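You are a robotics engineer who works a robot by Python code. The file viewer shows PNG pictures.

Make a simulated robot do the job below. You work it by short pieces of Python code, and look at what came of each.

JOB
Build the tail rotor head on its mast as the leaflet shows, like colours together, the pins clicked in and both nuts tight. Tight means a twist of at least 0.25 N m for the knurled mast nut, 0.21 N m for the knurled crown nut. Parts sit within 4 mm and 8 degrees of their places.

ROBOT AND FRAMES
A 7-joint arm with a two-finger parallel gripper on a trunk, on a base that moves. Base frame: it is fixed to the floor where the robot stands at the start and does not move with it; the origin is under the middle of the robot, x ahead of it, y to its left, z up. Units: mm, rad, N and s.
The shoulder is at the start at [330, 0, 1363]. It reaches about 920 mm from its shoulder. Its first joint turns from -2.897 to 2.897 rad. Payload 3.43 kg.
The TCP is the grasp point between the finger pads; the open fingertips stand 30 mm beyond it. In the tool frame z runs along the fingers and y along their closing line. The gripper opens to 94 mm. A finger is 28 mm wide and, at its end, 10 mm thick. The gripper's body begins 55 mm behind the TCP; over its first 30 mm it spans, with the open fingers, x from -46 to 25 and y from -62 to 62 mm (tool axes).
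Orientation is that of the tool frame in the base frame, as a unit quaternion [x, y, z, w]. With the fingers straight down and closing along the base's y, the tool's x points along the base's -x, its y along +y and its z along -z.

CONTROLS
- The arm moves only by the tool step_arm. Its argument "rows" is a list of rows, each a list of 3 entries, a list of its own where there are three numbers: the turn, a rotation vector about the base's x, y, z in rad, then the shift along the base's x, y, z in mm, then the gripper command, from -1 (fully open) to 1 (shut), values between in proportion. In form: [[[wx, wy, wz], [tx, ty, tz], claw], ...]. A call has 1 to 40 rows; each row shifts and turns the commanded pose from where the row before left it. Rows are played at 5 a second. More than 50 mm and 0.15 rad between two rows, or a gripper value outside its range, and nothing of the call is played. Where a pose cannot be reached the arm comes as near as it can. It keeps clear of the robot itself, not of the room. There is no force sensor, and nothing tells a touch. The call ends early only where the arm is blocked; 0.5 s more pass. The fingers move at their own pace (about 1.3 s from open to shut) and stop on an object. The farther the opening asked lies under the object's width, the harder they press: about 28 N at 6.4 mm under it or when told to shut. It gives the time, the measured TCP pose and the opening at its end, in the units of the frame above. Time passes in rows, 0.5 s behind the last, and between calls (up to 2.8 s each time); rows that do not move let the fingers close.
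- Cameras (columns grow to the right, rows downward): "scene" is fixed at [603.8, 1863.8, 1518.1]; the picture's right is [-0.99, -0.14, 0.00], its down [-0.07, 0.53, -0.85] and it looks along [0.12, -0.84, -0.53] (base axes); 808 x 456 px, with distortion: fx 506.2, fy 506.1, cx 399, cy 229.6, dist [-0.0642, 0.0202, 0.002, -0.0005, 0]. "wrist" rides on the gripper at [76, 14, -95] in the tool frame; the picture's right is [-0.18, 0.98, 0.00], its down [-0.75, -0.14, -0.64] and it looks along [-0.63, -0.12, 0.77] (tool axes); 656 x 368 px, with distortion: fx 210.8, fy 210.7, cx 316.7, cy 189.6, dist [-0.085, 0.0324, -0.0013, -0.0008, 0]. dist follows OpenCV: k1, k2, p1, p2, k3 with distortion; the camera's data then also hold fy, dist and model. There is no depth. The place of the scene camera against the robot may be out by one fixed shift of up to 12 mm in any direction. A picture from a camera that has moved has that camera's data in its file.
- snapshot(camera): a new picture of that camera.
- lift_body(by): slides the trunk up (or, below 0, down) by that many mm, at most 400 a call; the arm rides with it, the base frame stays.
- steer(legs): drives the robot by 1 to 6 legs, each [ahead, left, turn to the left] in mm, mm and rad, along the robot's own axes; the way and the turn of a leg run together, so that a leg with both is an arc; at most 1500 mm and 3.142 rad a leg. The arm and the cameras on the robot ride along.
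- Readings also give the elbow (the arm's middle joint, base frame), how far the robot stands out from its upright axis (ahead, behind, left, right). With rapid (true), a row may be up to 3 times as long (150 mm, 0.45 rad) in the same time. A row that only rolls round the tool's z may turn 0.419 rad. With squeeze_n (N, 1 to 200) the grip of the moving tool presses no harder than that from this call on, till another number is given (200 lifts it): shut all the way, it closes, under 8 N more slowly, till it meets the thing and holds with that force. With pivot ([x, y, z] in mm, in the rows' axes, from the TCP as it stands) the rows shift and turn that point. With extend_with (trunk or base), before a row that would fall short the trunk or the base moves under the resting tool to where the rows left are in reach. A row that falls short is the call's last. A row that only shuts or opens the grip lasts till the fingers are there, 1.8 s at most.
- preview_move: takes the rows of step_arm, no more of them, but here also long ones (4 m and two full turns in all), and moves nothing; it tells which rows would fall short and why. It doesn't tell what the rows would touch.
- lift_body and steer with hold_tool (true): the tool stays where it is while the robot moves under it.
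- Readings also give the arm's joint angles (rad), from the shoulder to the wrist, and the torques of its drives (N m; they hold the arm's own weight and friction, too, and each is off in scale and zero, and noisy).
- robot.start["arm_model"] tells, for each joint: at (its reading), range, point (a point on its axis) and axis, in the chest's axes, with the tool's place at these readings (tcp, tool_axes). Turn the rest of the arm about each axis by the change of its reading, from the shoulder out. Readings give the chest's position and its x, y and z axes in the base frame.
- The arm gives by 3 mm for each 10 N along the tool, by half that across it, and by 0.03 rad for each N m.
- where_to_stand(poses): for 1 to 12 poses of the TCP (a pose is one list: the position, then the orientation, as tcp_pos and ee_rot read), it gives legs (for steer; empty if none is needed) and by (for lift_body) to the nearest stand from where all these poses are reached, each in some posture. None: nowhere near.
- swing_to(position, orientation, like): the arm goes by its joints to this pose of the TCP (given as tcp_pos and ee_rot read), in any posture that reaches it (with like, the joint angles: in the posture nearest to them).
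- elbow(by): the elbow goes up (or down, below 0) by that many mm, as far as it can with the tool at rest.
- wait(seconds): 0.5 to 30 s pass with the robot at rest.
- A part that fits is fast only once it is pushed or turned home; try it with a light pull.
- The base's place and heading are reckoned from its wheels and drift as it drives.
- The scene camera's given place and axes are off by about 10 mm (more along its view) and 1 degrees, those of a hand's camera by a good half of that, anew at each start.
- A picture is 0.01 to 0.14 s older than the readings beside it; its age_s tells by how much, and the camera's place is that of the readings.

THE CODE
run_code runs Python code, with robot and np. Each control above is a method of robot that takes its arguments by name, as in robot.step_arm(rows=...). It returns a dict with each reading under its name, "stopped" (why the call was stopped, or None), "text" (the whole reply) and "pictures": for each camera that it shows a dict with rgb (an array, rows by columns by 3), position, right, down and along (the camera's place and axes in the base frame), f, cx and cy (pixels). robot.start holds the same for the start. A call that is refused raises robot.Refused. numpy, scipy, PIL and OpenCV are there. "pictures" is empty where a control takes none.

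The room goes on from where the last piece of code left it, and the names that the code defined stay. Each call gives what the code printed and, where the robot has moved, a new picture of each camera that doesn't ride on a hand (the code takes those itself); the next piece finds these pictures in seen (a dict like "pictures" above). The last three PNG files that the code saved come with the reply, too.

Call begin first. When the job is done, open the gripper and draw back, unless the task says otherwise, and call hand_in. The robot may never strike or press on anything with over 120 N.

Request:
begin()

```text
The code runs in /workdir/runs/start0.
time_s: 0.0
tcp_pos: [132.5, 377.6, 1156.6]
ee_rot: [0.0, 1.0, 0.001, 0.0]
width: 93.9
joint angles: [-1.119, 1.415, -1.44, 1.864, -1.682, 1.74, -0.18]
joint torques: [1.36, 15.96, 11.74, 2.18, 1.17, 0.12, 0.06]
elbow: [456.7, 348.1, 1314.4]
trunk travel left (down, up): [-558.0, 52.0]
robot x, y, heading: [0.4, 1.6, 0.002]
stands out: [524.0, 450.0, 484.0, 329.0]
chest position: [330.7, 1.0, 1362.3]
chest axes: [[1.0, 0.0, -0.0001], [0.0, 1.0, -0.0002], [0.0001, 0.0002, 1.0]]
at 0 s; pictures: scene
```

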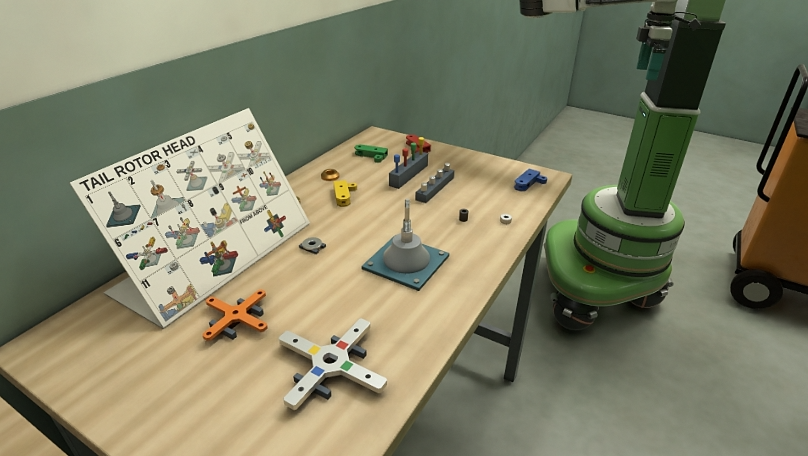

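```python
import json
from PIL import Image
import cv2
s=robot.start
for k,v in s.items():
    if k not in('pictures',): print(k,v)
for c,p in s['pictures'].items():
    print(c,{k:v for k,v in p.items() if k!='rgb'})
im=s['pictures']['scene']['rgb']
Image.fromarray(im[90:340,60:330]).resize((1350,1250),Image.LANCZOS).save('a.png')
Image.fromarray(im[110:310,280:570]).resize((1450,1000),Image.LANCZOS).save('b.png')
print([m for m in dir(robot) if not m.startswith('_')])
```

```text
stopped None
text time_s: 0.0
tcp_pos: [132.5, 377.6, 1156.6]
ee_rot: [0.0, 1.0, 0.001, 0.0]
width: 93.9
joint angles: [-1.119, 1.415, -1.44, 1.864, -1.682, 1.74, -0.18]
joint torques: [1.36, 15.96, 11.74, 2.18, 1.17, 0.12, 0.06]
elbow: [456.7, 348.1, 1314.4]
trunk travel left (down, up): [-558.0, 52.0]
robot x, y, heading: [0.4, 1.6, 0.002]
stands out: [524.0, 450.0, 484.0, 329.0]
chest position: [330.7, 1.0, 1362.3]
chest axes: [[1.0, 0.0, -0.0001], [0.0, 1.0, -0.0002], [0.0001, 0.0002, 1.0]]
time_s 0.0
tcp_pos [132.5, 377.6, 1156.6]
ee_rot [0.0, 1.0, 0.001, 0.0]
width 93.9
joint angles [-1.119, 1.415, -1.44, 1.864, -1.682, 1.74, -0.18]
joint torques [1.36, 15.96, 11.74, 2.18, 1.17, 0.12, 0.06]
elbow [456.7, 348.1, 1314.4]
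trunk travel left (down, up) [-558.0, 52.0]
robot x, y, heading [0.4, 1.6, 0.002]
stands out [524.0, 450.0, 484.0, 329.0]
chest position [330.7, 1.0, 1362.3]
chest axes [[1.0, 0.0, -0.0001], [0.0, 1.0, -0.0002], [0.0001, 0.0002, 1.0]]
arm_model {'at': [-1.11806, 1.41581, -1.4392, 1.86471, -1.68267, 1.74044, -0.1789], 'range': [[-2.86234, 2.86234], [-1.15192, 2.16421], [-2.56563, 2.56563], [0.03491, 2.56563], [-2.86234, 2.86234], [-2.00713, 2.00713], [-3.00197, 3.00197]], 'point': [[-0.1, -0.2, 100.2], [-0.1, -0.2, 0.2], [48.0, 98.7, -16.9], [127.1, 346.4, -52.1], [30.9, 401.6, -38.4], [-197.6, 377.2, -0.7], [-197.6, 377.2, -70.7]], 'axis': [[0.0001, 0.0002, -1.0], [0.8993, -0.4374, 0.0], [0.4322, 0.8885, -0.1541], [0.1848, 0.08, 0.9795], [-0.97, 0.1751, 0.1687], [-0.1777, -0.9841, -0.0002], [0.0002, 0.0001, -1.0]], 'slides': [False, False, False, False, False, False, False], 'tcp': [-197.5, 377.2, -205.7], 'tool_axes': [[-1.0, -0.0003, -0.0002], [-0.0003, 1.0, 0.0001], [0.0002, 0.0001, -1.0]]}
scene {'position': array([ 603.8, 1863.8, 1518.1]), 'right': array([-0.9901, -0.1403,  0.    ]), 'down': array([-0.0746,  0.5263, -0.847 ]), 'along': array([ 0.1188, -0.8387, -0.5315]), 'f': 506.2, 'cx': 399.0, 'cy': 229.6, 'fy': 506.1, 'dist': array([-0.0642,  0.0202,  0.002 , -0.0005,  0.    ]), 'model': 'radial', 'age_s': 0.025}
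wrist {'position': array([  57. ,  393.1, 1251.9]), 'right': array([1.846e-01, 9.829e-01, 2.000e-04]), 'down': array([ 0.7531, -0.1416,  0.6425]), 'along': array([ 0.6314, -0.1185, -0.7663]), 'f': 210.8, 'cx': 316.7, 'cy': 189.6, 'fy': 210.7, 'dist': array([-0.085 ,  0.0324, -0.0013, -0.0008,  0.    ]), 'model': 'radial', 'age_s': 0.038}
['Refused', 'start']
at 0 s; pictures: a.png, b.png
```

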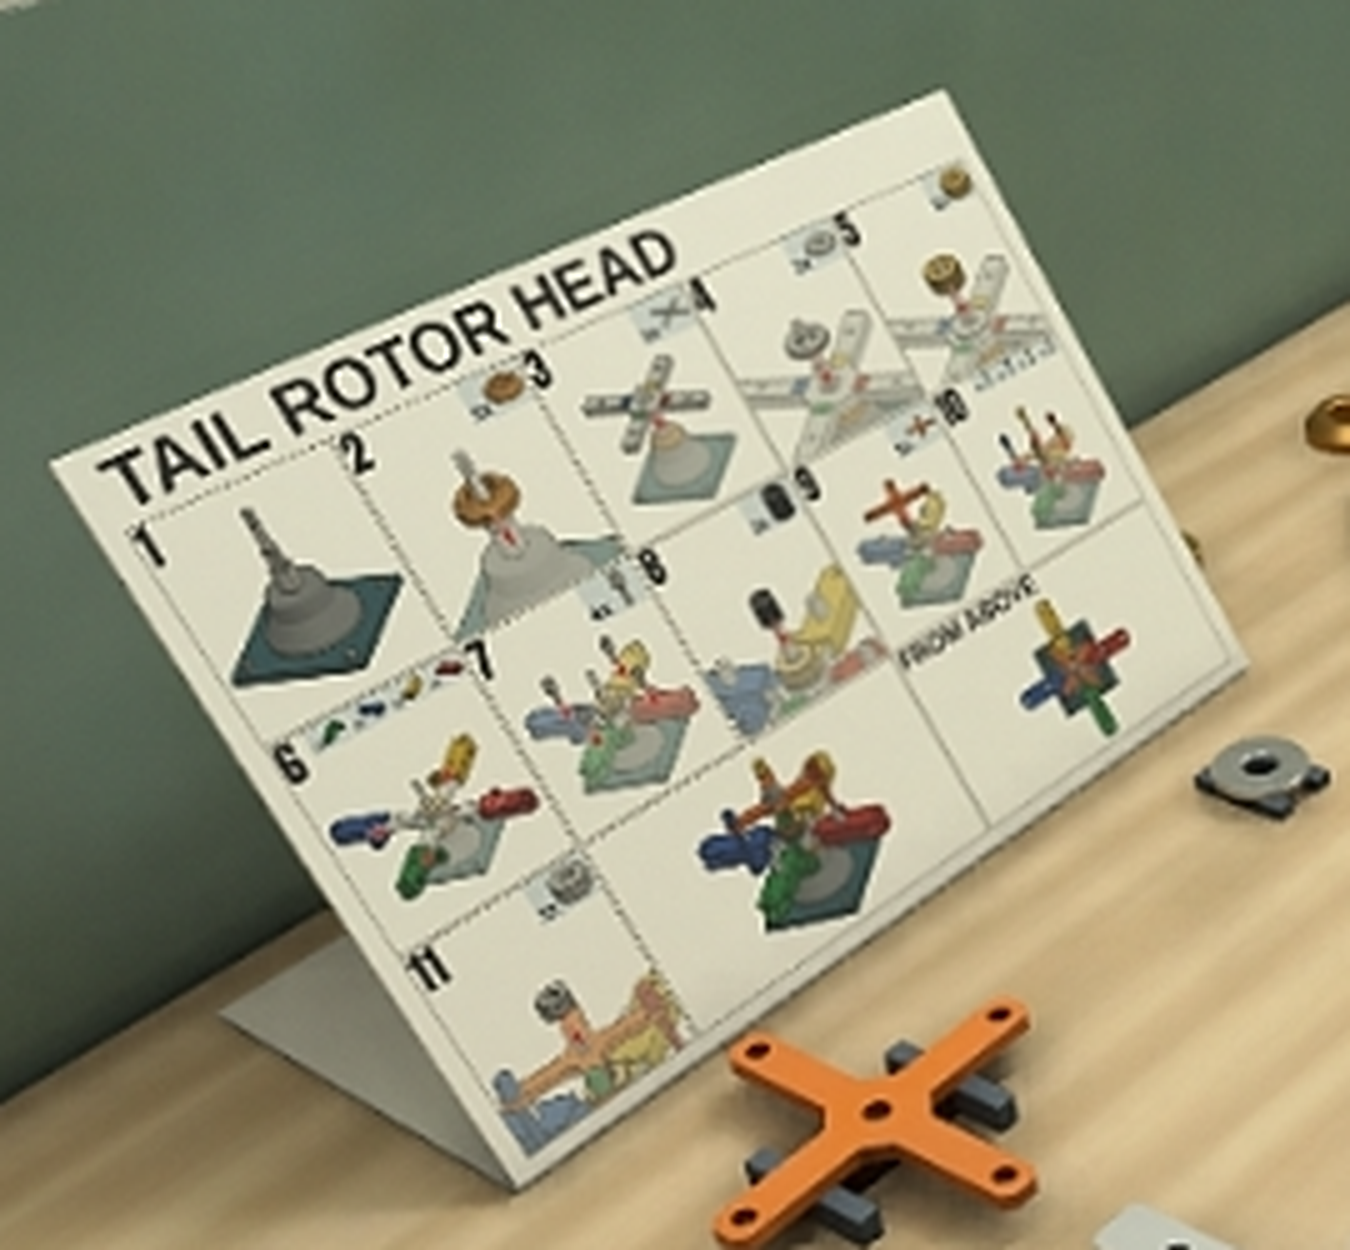

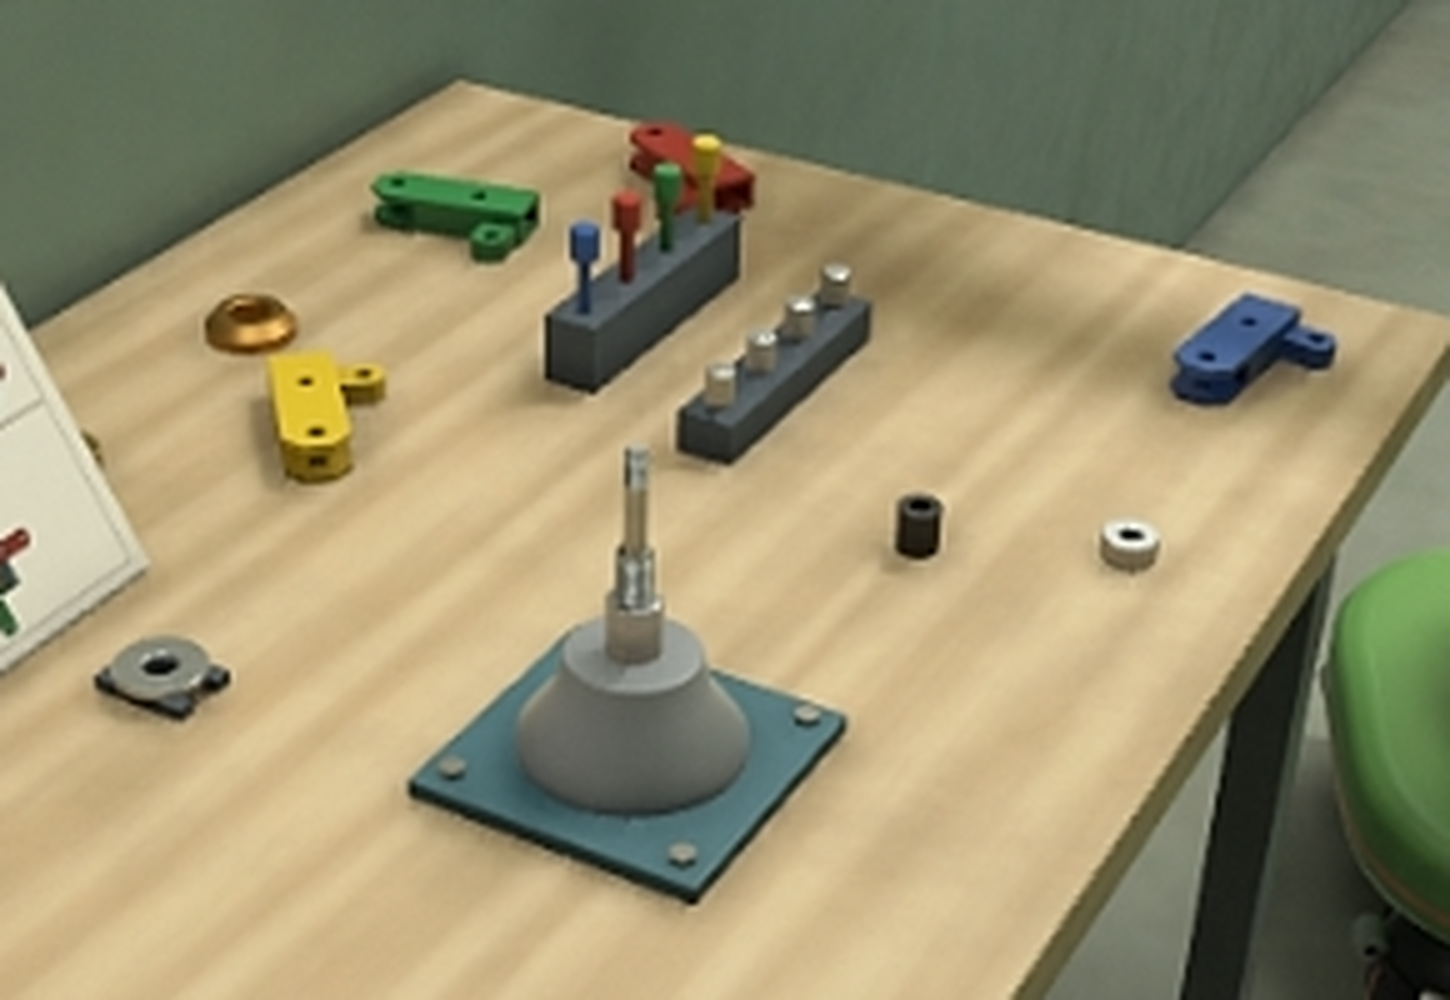

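```python
from scipy.spatial.transform import Rotation as Rot
def KD(c):
    K=np.array([[c['f'],0,c['cx']],[0,c.get('fy',c['f']),c['cy']],[0,0,1.]]); return K,np.array(c['dist'],float)
def camR(c): return np.array([c['right'],c['down'],c['along']],float).T
def ray(c,u,v):
    K,D=KD(c)
    p=cv2.undistortPointsIter(np.array([[[u,v]]],float),K,D,None,None,(cv2.TERM_CRITERIA_COUNT|cv2.TERM_CRITERIA_EPS,100,1e-9))[0,0]
    d=camR(c)@np.array([p[0],p[1],1.]); return d/np.linalg.norm(d)
def onz(c,u,v,z):
    d=ray(c,u,v); o=np.array(c['position'],float); return o+d*(z-o[2])/d[2]
def proj(c,P):
    P=np.atleast_2d(np.array(P,float)); K,D=KD(c)
    q=(P-c['position'])@np.linalg.inv(camR(c)).T
    return cv2.projectPoints(q,np.zeros(3),np.zeros(3),K,D)[0][:,0]
sc=s['pictures']['scene']
print(proj(sc,[[0,0,0],[0,0,400],[330,0,1363],[132,377,1156]]))
print('leg',onz(sc,509,380,0))
for z in (700,750,800,850,900):
    print(z,[onz(sc,u,v,z)[:2].round() for u,v in [(572,174),(372,126),(385,455),(0,347),(406,262),(547,215)]])
Image.fromarray(im).resize((1616,912),Image.LANCZOS).save('a.png')
Image.fromarray(s['pictures']['wrist']['rgb']).resize((1312,736),Image.LANCZOS).save('b.png')
```

```text
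[[586.37129671 306.1260365 ]
 [605.26834537 232.49063361]
 [562.10156673 -24.02599465]
 [640.91934283  72.19988213]]
leg [371.00513591 486.64986924   0.        ]
700 [array([203.,  95.]), array([1032., -286.]), array([ 705., 1327.]), array([1617., 1196.]), array([744., 737.]), array([329., 418.])]
750 [array([227., 203.]), array([1006., -155.]), array([ 699., 1360.]), array([1555., 1237.]), array([735., 806.]), array([346., 507.])]
800 [array([252., 311.]), array([980., -24.]), array([ 693., 1393.]), array([1493., 1278.]), array([727., 874.]), array([363., 595.])]
850 [array([276., 419.]), array([954., 108.]), array([ 686., 1426.]), array([1431., 1319.]), array([718., 943.]), array([379., 683.])]
900 [array([301., 528.]), array([927., 239.]), array([ 680., 1459.]), array([1369., 1359.]), array([ 710., 1012.]), array([396., 772.])]
at 0 s; pictures: a.png, b.png
```

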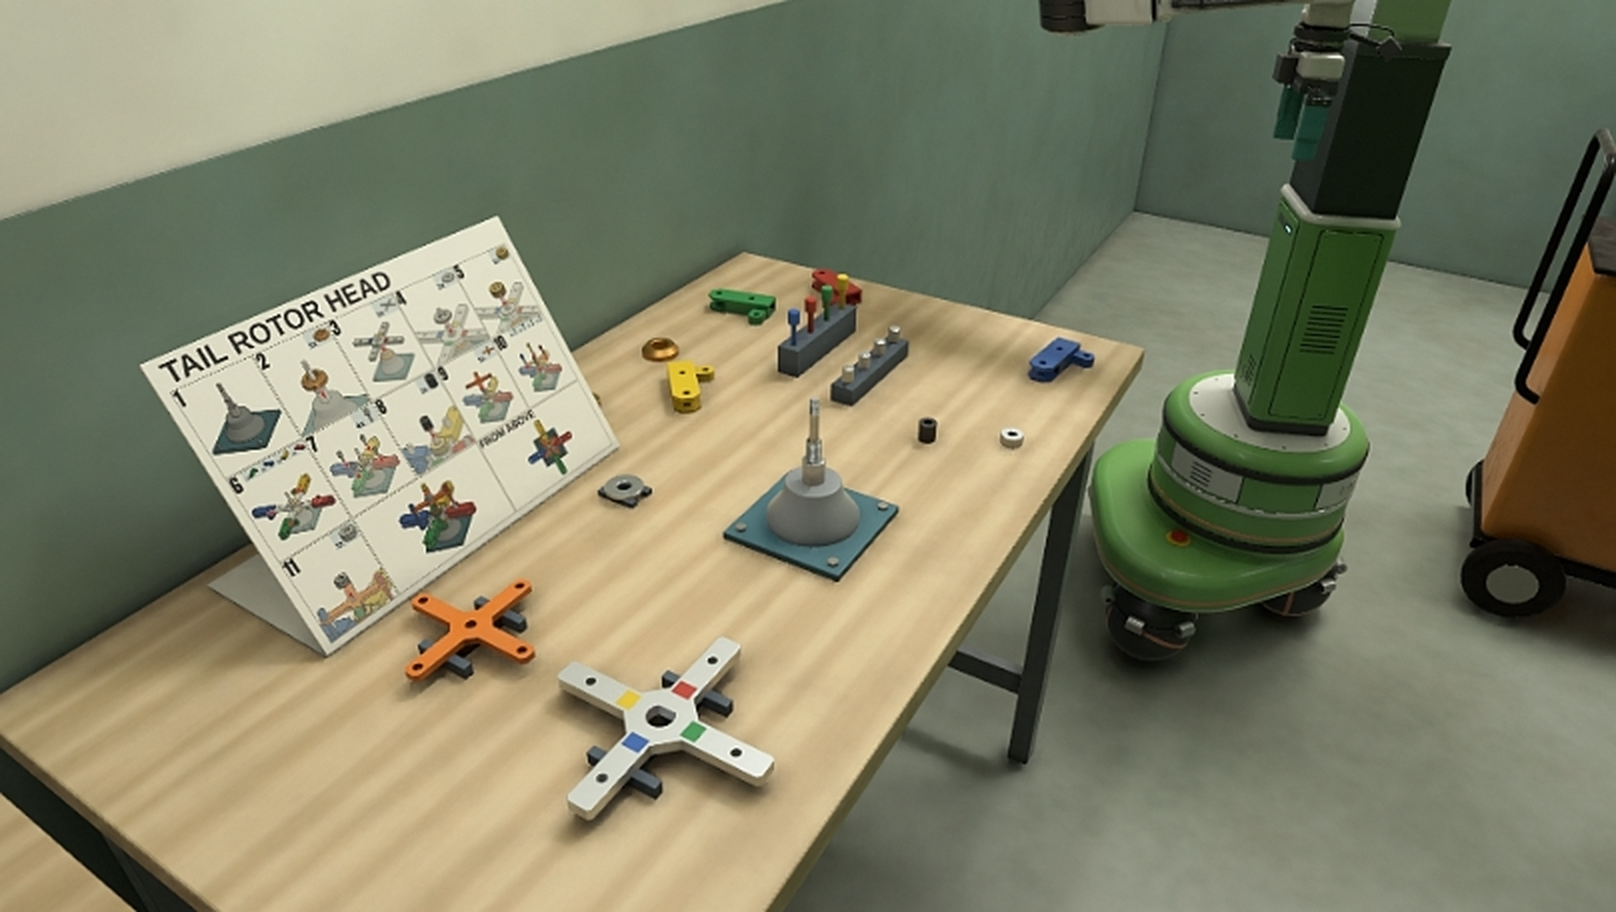

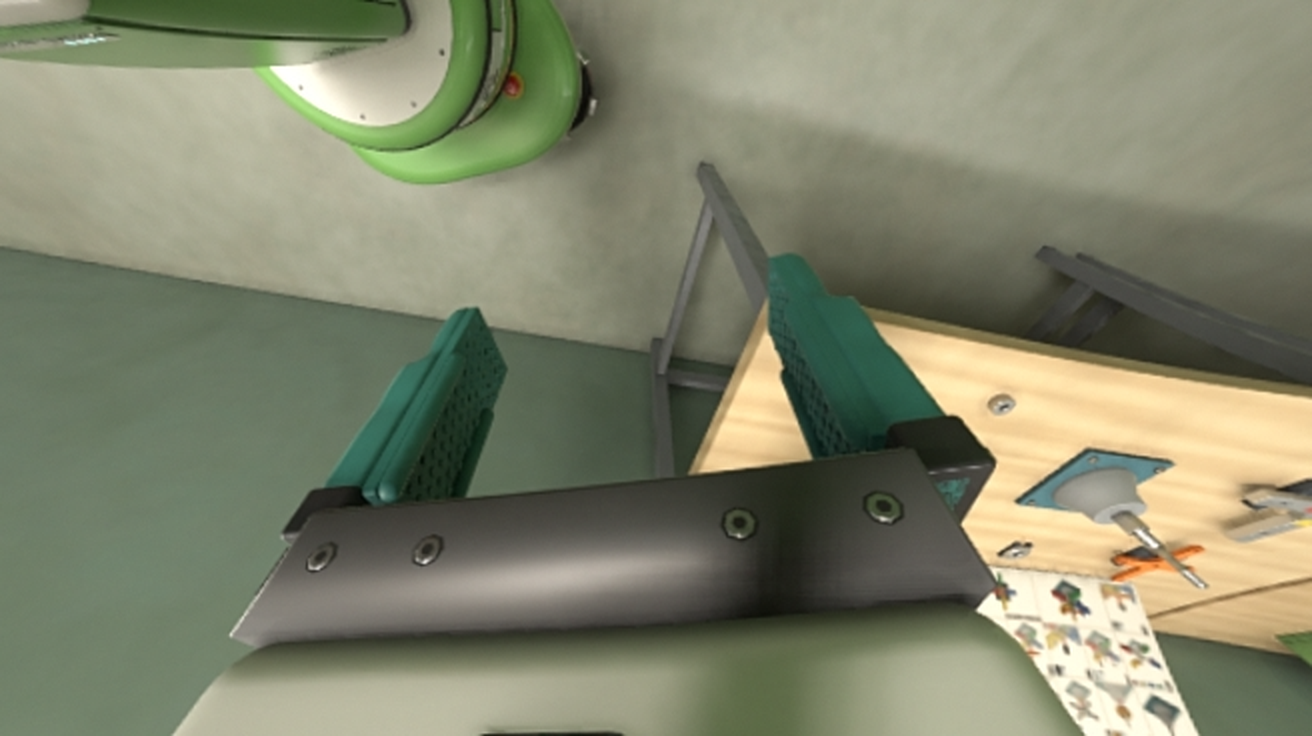

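```python
def tri(obs):
    A=np.zeros((3,3));b=np.zeros(3)
    for c,u,v in obs:
        d=ray(c,u,v);M=np.eye(3)-np.outer(d,d);A+=M;b+=M@np.array(c['position'],float)
    P=np.linalg.solve(A,b)
    return P,[ (proj(c,P)[0]-[u,v]).round(1) for c,u,v in obs]
w=s['pictures']['wrist']
print(tri([(sc,506,218),(w,501,202)]))
print(tri([(sc,407,200),(w,603,293)]))
print(tri([(sc,509.5,381),(w,352,81)]))
print(tri([(sc,449,255),(w,545,224)]))
print(tri([(sc,418.5,288),(w,587,231)]))
```

```text
(array([490.24595911, 784.98482306, 887.39313169]), [array([1.5, 1.4]), array([-0.7,  1.8])])
(array([ 707.91682921,  995.92984103, 1033.18203139]), [array([1.4, 2.4]), array([0.2, 2.4])])
(array([363.21764551, 526.57045751,  31.78895566]), [array([3. , 1.6]), array([-0.6,  2.4])])
(array([618.44268922, 954.99351484, 881.96643452]), [array([1.8, 1.9]), array([-0.7,  1.9])])
(array([ 671.01187603, 1082.10306999,  884.70607639]), [array([2.3, 2.4]), array([-0.9,  2.1])])
at 0 s; pictures: none, as the robot has not moved
```

```python
ZT=870
A=onz(sc,572,174,ZT);B=onz(sc,385,455,ZT);C=onz(sc,372,126,ZT)
e=(B-A)/np.linalg.norm(B-A); n=np.array([e[1],-e[0],0]); print(A,B,C,e,n,np.degrees(np.arctan2(n[1],n[0])))
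parts=dict(mast=(406,262,5),hub=(330,358,25),spider=(235,312,25),washer=(312,244,10),mnut=(298,199,10),cone=(330,175,8),yellow=(342,190,15),green=(371,151,15),red=(418,142,15),blue=(528,178,15),spacer=(463,214,12),crown=(506,218,8),pin0=(424,187,35),pin3=(447,167,35),link0=(397,158,70),link3=(421,140,70),leafL=(164,327,0),leafR=(310,224,0),leafback=(104,293,0))
P0={}
for k,(u,v,h) in parts.items():
    P=onz(sc,u,v,ZT+h);P0[k]=P;print(k,P.round(),'depth %.0f along %.0f'%((P-A)@n,(P-A)@e))
for nm,(u,v) in dict(cartwheel=(757,307),cart2=(740,255),wallc=(569,105),wall2=(808,147),wall3=(520,160)).items():
    P=onz(sc,u,v,0);print(nm,P.round(),'depth %.0f along %.0f'%((P-A)@n,(P-A)@e))
print('robot',(-A)@n,(-A)@e)
print(tri([(sc,164,327),(sc,164,327)]) if 0 else '')
```

```text
[286.13909982 462.72203699 870.        ] [ 683.94967472 1438.88258691  870.        ] [943.09731409 160.4218789  870.        ] [ 3.77390888e-01  9.26054058e-01 -1.07851272e-16] [ 0.92605406 -0.37739089  0.        ] -22.172161622616038
mast [714. 978. 875.] depth 202 along 638
hub [ 800. 1292.  895.] depth 163 along 962
spider [1003. 1207.  895.] depth 383 along 960
washer [934. 945. 880.] depth 417 along 691
mnut [1031.  744.  880.] depth 584 along 541
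cone [985. 588. 878.] depth 600 along 380
yellow [925. 688. 885.] depth 507 along 449
green [897. 418. 885.] depth 583 along 189
red [759. 323. 885.] depth 491 along 50
blue [423. 541. 885.] depth 97 along 124
spacer [598. 765. 882.] depth 175 along 398
crown [492. 763. 878.] depth 77 along 356
pin0 [705. 678. 905.] depth 307 along 357
pin3 [653. 545. 905.] depth 308 along 215
link0 [791. 581. 940.] depth 423 along 300
link3 [739. 440. 940.] depth 427 along 150
leafL [1135. 1240.  870.] depth 492 along 1040
leafR [969. 846. 870.] depth 488 along 613
leafback [1311. 1166.  870.] depth 684 along 1038
cartwheel [-802.  -99.    0.] depth -795 along -931
cart2 [-904. -539.    0.] depth -724 along -1377
wallc [ -341. -2963.     0.] depth 712 along -3409
wall2 [-2146. -2247.     0.] depth -1230 along -3427
wall3 [  205. -1601.     0.] depth 703 along -1942
robot -90.35319385584458 -536.4919089052148
at 0 s; pictures: none, as the robot has not moved
```

```python
A0=A.copy();A0[2]=0
def T(d,a,z=0): return A0+n*d+e*a+np.array([0,0,z])
def overlay(c,pts,name,scale=2,col=(255,0,0),labels=None):
    im=cv2.resize(c['rgb'],None,fx=scale,fy=scale,interpolation=cv2.INTER_CUBIC)
    for i,P in enumerate(pts):
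        q=(np.array(P)-c['position'])@camR(c)
        if q[2]<=0 or np.hypot(q[0],q[1])/q[2]>2.1: continue
        u,v=(proj(c,P)[0]+.5)*scale-.5
        cv2.circle(im,(int(round(u)),int(round(v))),2,col,-1)
        if labels: cv2.putText(im,labels[i],(int(u)+3,int(v)),0,0.4,col,1)
    Image.fromarray(im).save(name)
g=[(d,a) for d in range(-1200,1,300) for a in range(-900,1201,300)]
overlay(sc,[T(*x) for x in g],'a.png',labels=['%d,%d'%x for x in g])
overlay(w,[T(*x) for x in g],'b.png',labels=['%d,%d'%x for x in g])
```

```text
at 0 s; pictures: a.png, b.png
```

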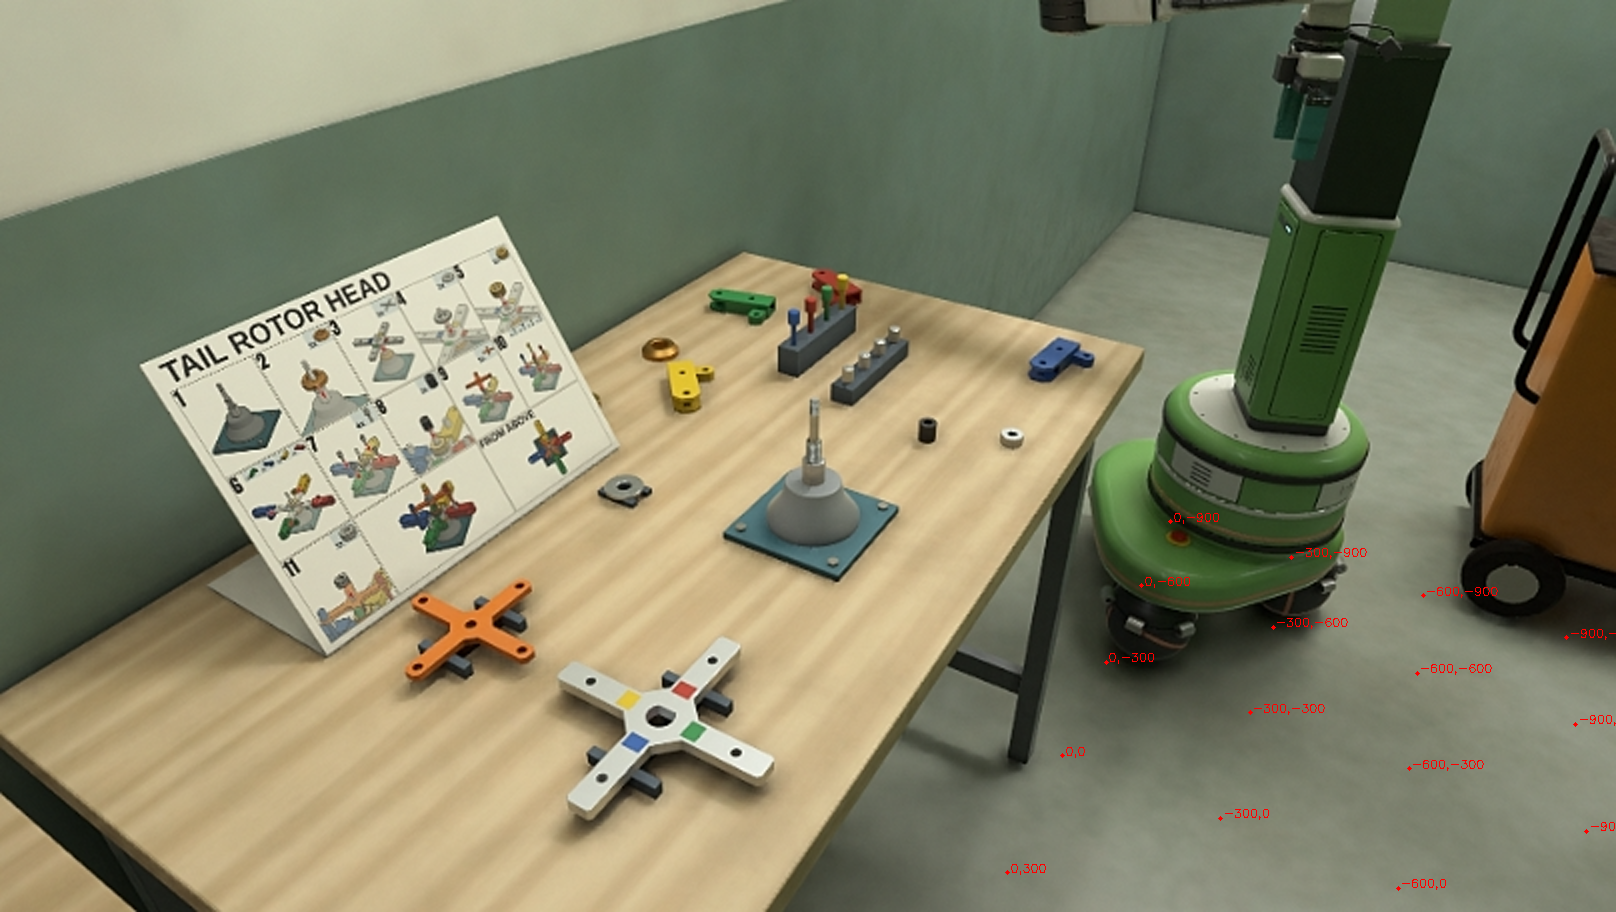

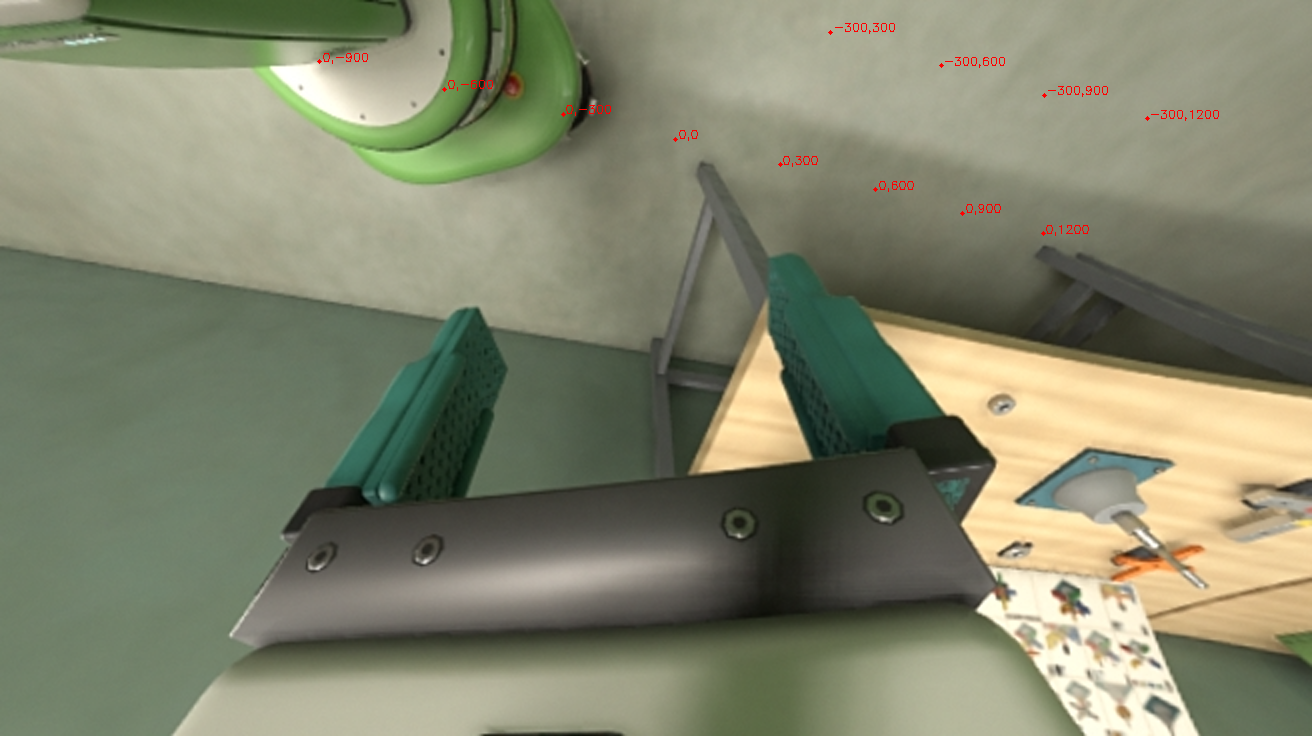

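```python
ST={'r':s,'g':-1.0}
def upd(r):
    ST['r']=r
    if r.get('stopped'): print('STOPPED:',r['stopped'])
    return r
def pos(): return np.array(ST['r']['tcp_pos'],float)
def rot(): return Rot.from_quat(ST['r']['ee_rot'])
def step(rows,**kw):
    rows=[[[float(x) for x in r[0]],[float(x) for x in r[1]],float(r[2])] for r in rows]
    r=upd(robot.step_arm(rows=rows,**kw)); ST['g']=rows[-1][2]; return r
def snap(cam='wrist'):
    r=robot.snapshot(camera=cam); return r['pictures'][cam]
def show(c,name='a.png',scale=2,box=None):
    im=c['rgb'] if isinstance(c,dict) else c
    if box: im=im[max(0,box[1]):box[3],max(0,box[0]):box[2]]
    Image.fromarray(im).resize((int(im.shape[1]*scale),int(im.shape[0]*scale)),Image.LANCZOS).save(name)
r=step([[[0,0,0.3],[0,0,0],-1]]*8)
print(r['text'], r['pictures'].keys())
r2=robot.snapshot(camera='wrist');print(r2.keys());print(r2['text'])
w=r2['pictures']['wrist']
overlay(w,[T(*x) for x in g],'b.png',labels=['%d,%d'%x for x in g])
```

```text
time_s: 2.1
tcp_pos: [133.0, 376.8, 1157.0]
ee_rot: [0.933, -0.361, -0.001, 0.002]
width: 93.9
joint angles: [-1.115, 1.428, -1.443, 1.864, -1.669, 1.73, -2.581]
joint torques: [1.29, 16.82, 11.73, 2.31, 1.07, 0.2, 0.04]
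elbow: [458.1, 346.9, 1312.6]
joints allow a turn about the tool's z of: [5.585, -0.349]
trunk travel left (down, up): [-558.0, 52.0]
robot x, y, heading: [0.4, 1.6, 0.002]
stands out: [525.0, 450.0, 485.0, 329.0]
chest position: [330.7, 0.4, 1360.2]
chest axes: [[1.0, 0.0, -0.0001], [0.0, 1.0, -0.0002], [0.0001, 0.0002, 1.0]] dict_keys([])
dict_keys(['stopped', 'text', 'taken', 'pictures'])
taken
at 2 s; pictures: scene, b.png
```

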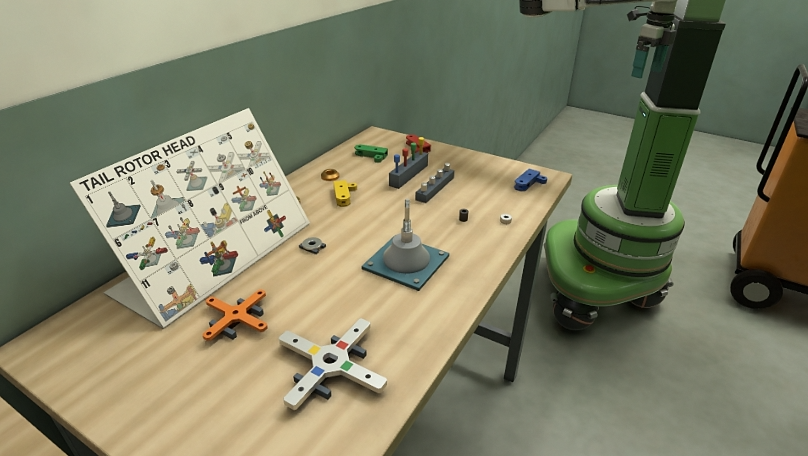

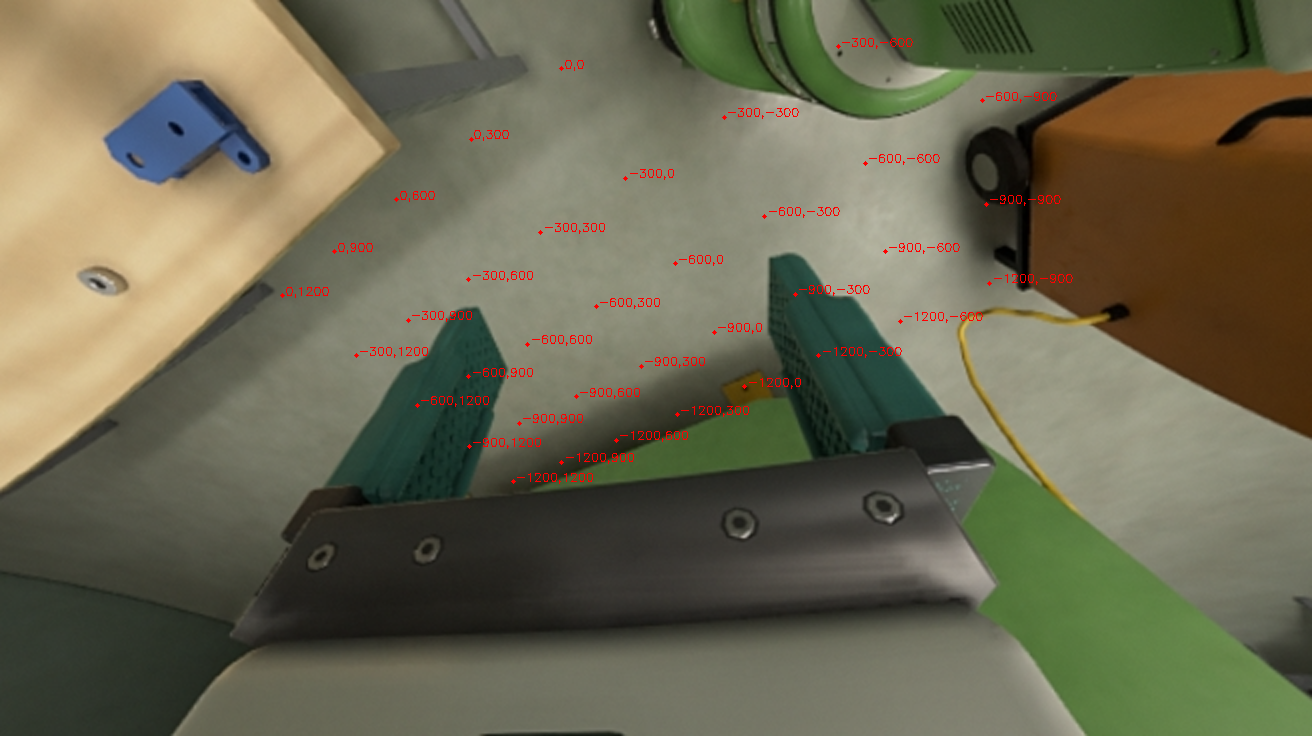

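```python
r=step([[[0,0,-0.3],[0,0,0],-1]]*8)
W1=T(-420,-330); th=np.arctan2(n[1],n[0])
r=upd(robot.steer(legs=[[float(W1[0]),float(W1[1]),0],[0,0,float(th)],[0,830,0]]))
print(r['text'])
w=snap();show(w,'b.png')
```

```text
time_s: 14.1
tcp_pos: [347.8, 1380.9, 1157.4]
ee_rot: [0.191, 0.982, 0.001, 0.0]
width: 93.9
joint angles: [-1.117, 1.436, -1.445, 1.866, -1.665, 1.728, -0.173]
joint torques: [1.31, 17.13, 11.99, 2.89, 1.1, 0.21, -0.05]
elbow: [638.9, 1229.6, 1313.1]
trunk travel left (down, up): [-554.0, 56.0]
robot x, y, heading: [82.8, 1079.1, -0.379]
stands out: [524.0, 450.0, 484.0, 336.0]
chest position: [389.6, 957.8, 1358.5]
chest axes: [[0.9277, -0.3734, -0.0001], [0.3734, 0.9277, -0.0006], [0.0003, 0.0006, 1.0]]
at 14 s; pictures: scene, b.png
```

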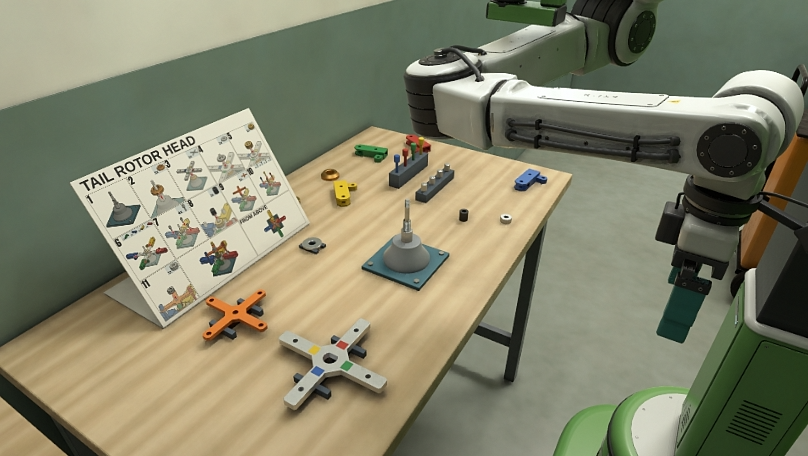

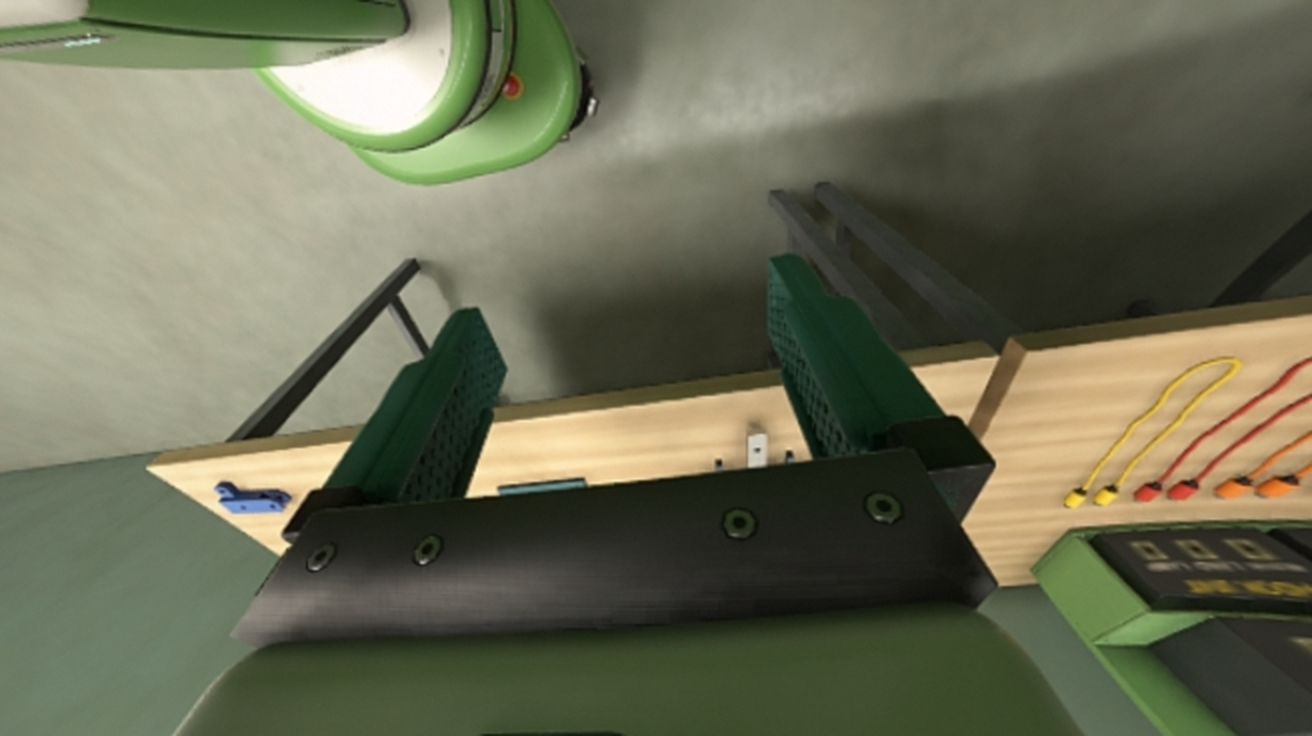

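```python
def da(P): P=np.array(P,float); return np.array([(P-A0)@n,(P-A0)@e,P[2]])
R0=Rot.from_matrix(np.array([-n,e,[0,0,-1.]]).T)   # standard: fingers down, closing along e, camera on the robot's side
def RD(yaw=0,pitch=0,roll=0): # deg; pitch>0: fingers point forward
    return Rot.from_rotvec([0,0,np.radians(yaw)])*Rot.from_rotvec(n*np.radians(roll))*Rot.from_rotvec(-e*np.radians(pitch))*R0
def mkrows(p0,r0,p1,r1,g,v=40,wv=0.13):
    dp=np.array(p1)-p0; dr=(r1*r0.inv()).as_rotvec()
    N=int(max(1,np.ceil(np.linalg.norm(dp)/v),np.ceil(np.linalg.norm(dr)/wv)))
    return [[list(dr/N),list(dp/N),g] for _ in range(N)]
def info():
    r=ST['r'];R=rot();z=R.apply([0,0,1]);x=R.apply([1,0,0])
    print('t',r['time_s'],'tcp',da(pos()).round(1),'yaw %.1f'%np.degrees(np.arctan2(-x@e,-x@n)),'z',np.round([z@n,z@e,z[2]],3),'w',r['width'],'q',r['joint angles'],'elb',da(r['elbow']).round())
def goto(p,R=None,g=None,v=40,wv=0.13,**kw):
    R=rot() if R is None else R; g=ST['g'] if g is None else g
    rows=mkrows(pos(),rot(),p,R,g,v,wv)
    while rows:
        r=step(rows[:40],**kw); rows=rows[40:]
        if r['stopped']: break
    return r
def prev(p,R):
    rows=mkrows(pos(),rot(),p,R,ST['g'])
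    rows=[[[float(x) for x in r[0]],[float(x) for x in r[1]],float(r[2])] for r in rows]
    print(robot.preview_move(rows=rows)['text'])
info()
# leaflet top corners
for (u,v),a in (((72,181),1040),((249,108),613)):
    d=ray(sc,u,v);o=sc['position'];t=(a-(o-A0)@e)/(d@e);print(da(o+d*t))
prev(T(100,800,1200),RD())
```

```text
t 14.1 tcp [-289.4  873.6 1157.4] yaw 0.2 z [-0.     0.002 -1.   ] w 93.9 q [-1.117, 1.436, -1.445, 1.866, -1.665, 1.728, -0.173] elb [  37.  843. 1313.]
[ 636.32078731 1040.         1138.00976296]
[ 636.28111252  613.         1139.89288719]
every row is in reach
at 14 s; pictures: scene
```

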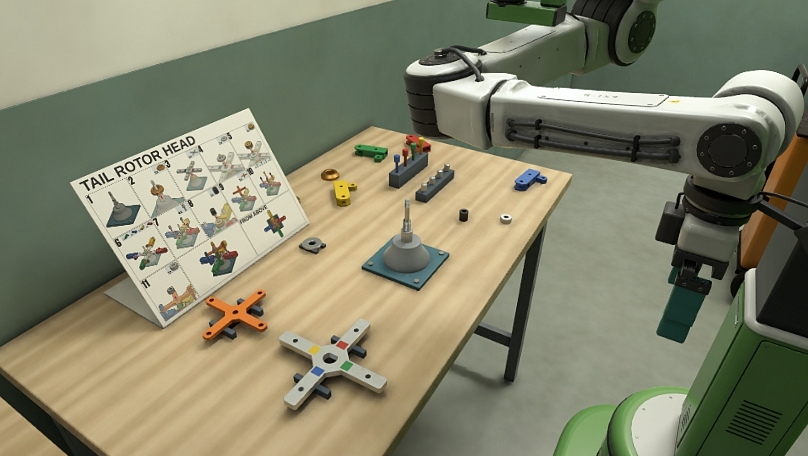

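```python
goto(T(0,950,1200),RD());info()
goto(T(250,800,1180),RD());info()
w=snap();show(w,'b.png')
```

```text
t 16.1 tcp [-6.0000e-01  9.5020e+02  1.1985e+03] yaw 0.3 z [-0.004 -0.001 -1.   ] w 93.9 q [-0.492, 1.559, -1.421, 1.721, -1.559, 1.719, -0.927] elb [ 217.  707. 1352.]
t 18.2 tcp [ 251.2  797.9 1180.8] yaw -0.1 z [ 0.004  0.003 -1.   ] w 93.9 q [0.173, 1.531, -1.443, 1.754, -1.593, 1.7, -1.559] elb [ 283.  471. 1343.]
at 18 s; pictures: scene, b.png
```

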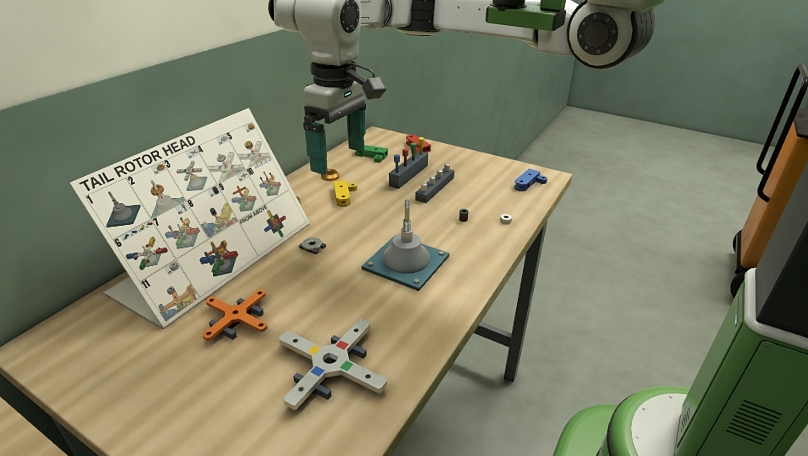

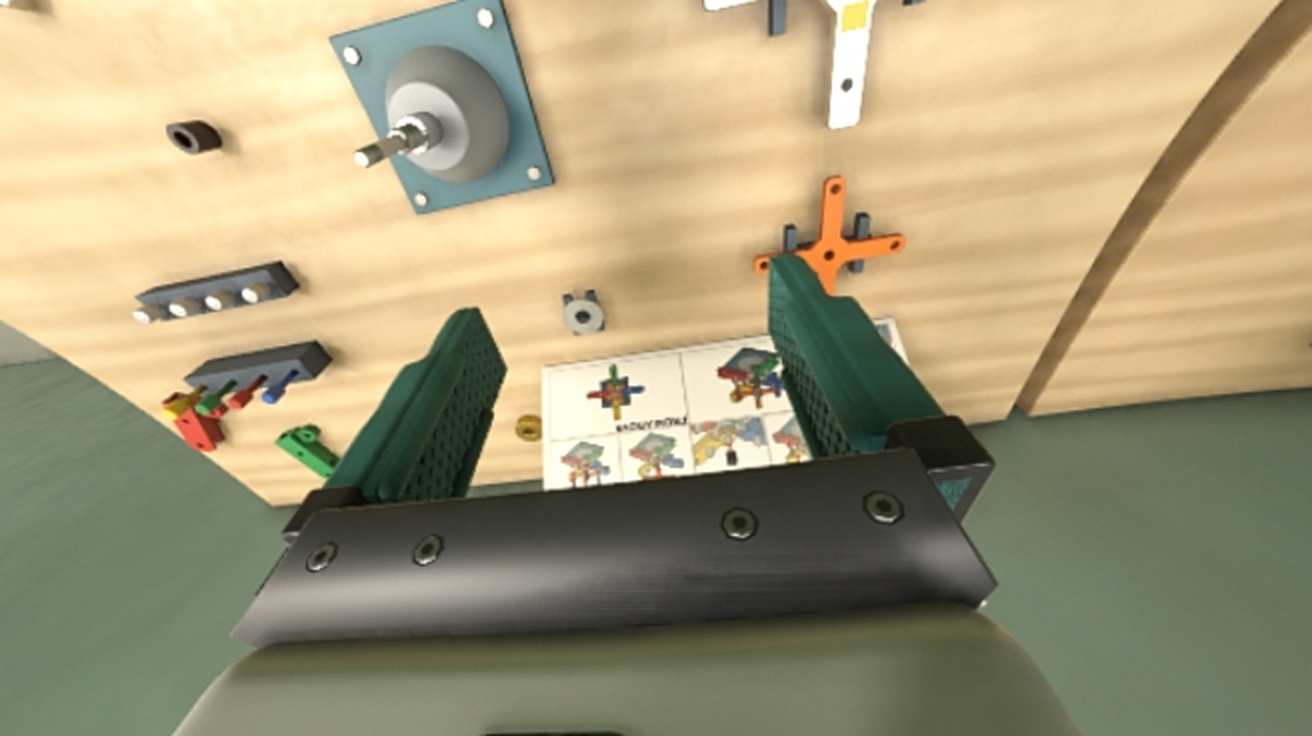

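```python
LU=n*0.477+np.array([0,0,0.879]); LM=-n*0.879+np.array([0,0,0.477])
def LP(a,s_,h=0): return T(490,a,870)+LU*s_+LM*h
def rect(c,O,ex,ey,W,H,res):
    xs,ys=np.meshgrid(np.arange(int(W*res))/res,np.arange(int(H*res))/res)
    P=O+xs[...,None]*ex+ys[...,None]*ey
    q=(P-c['position'])@np.linalg.inv(camR(c)).T
    x=q[...,0]/q[...,2];y=q[...,1]/q[...,2];K,D=KD(c)
    r2=x*x+y*y;f=1+D[0]*r2+D[1]*r2**2+D[4]*r2**3
    xd=x*f+2*D[2]*x*y+D[3]*(r2+2*x*x);yd=y*f+D[2]*(r2+2*y*y)+2*D[3]*x*y
    u=K[0,0]*xd+K[0,2];v=K[1,1]*yd+K[1,2];u[q[...,2]<=0]=-9
    return cv2.remap(c['rgb'],u.astype('f4'),v.astype('f4'),cv2.INTER_LANCZOS4)
goto(LP(830,250,130),RD(0,55));info()
w=snap();show(w,'b.png')
Image.fromarray(rect(w,LP(1060,320),-e,-LU,470,340,3)).save('a.png')
```

```text
t 20.2 tcp [ 494.2  832.5 1151.6] yaw 0.3 z [ 0.821 -0.003 -0.571] w 93.9 q [0.044, 1.613, -1.735, 1.48, -2.492, 1.368, -1.522] elb [ 280.  522. 1374.]
at 20 s; pictures: scene, b.png, a.png
```

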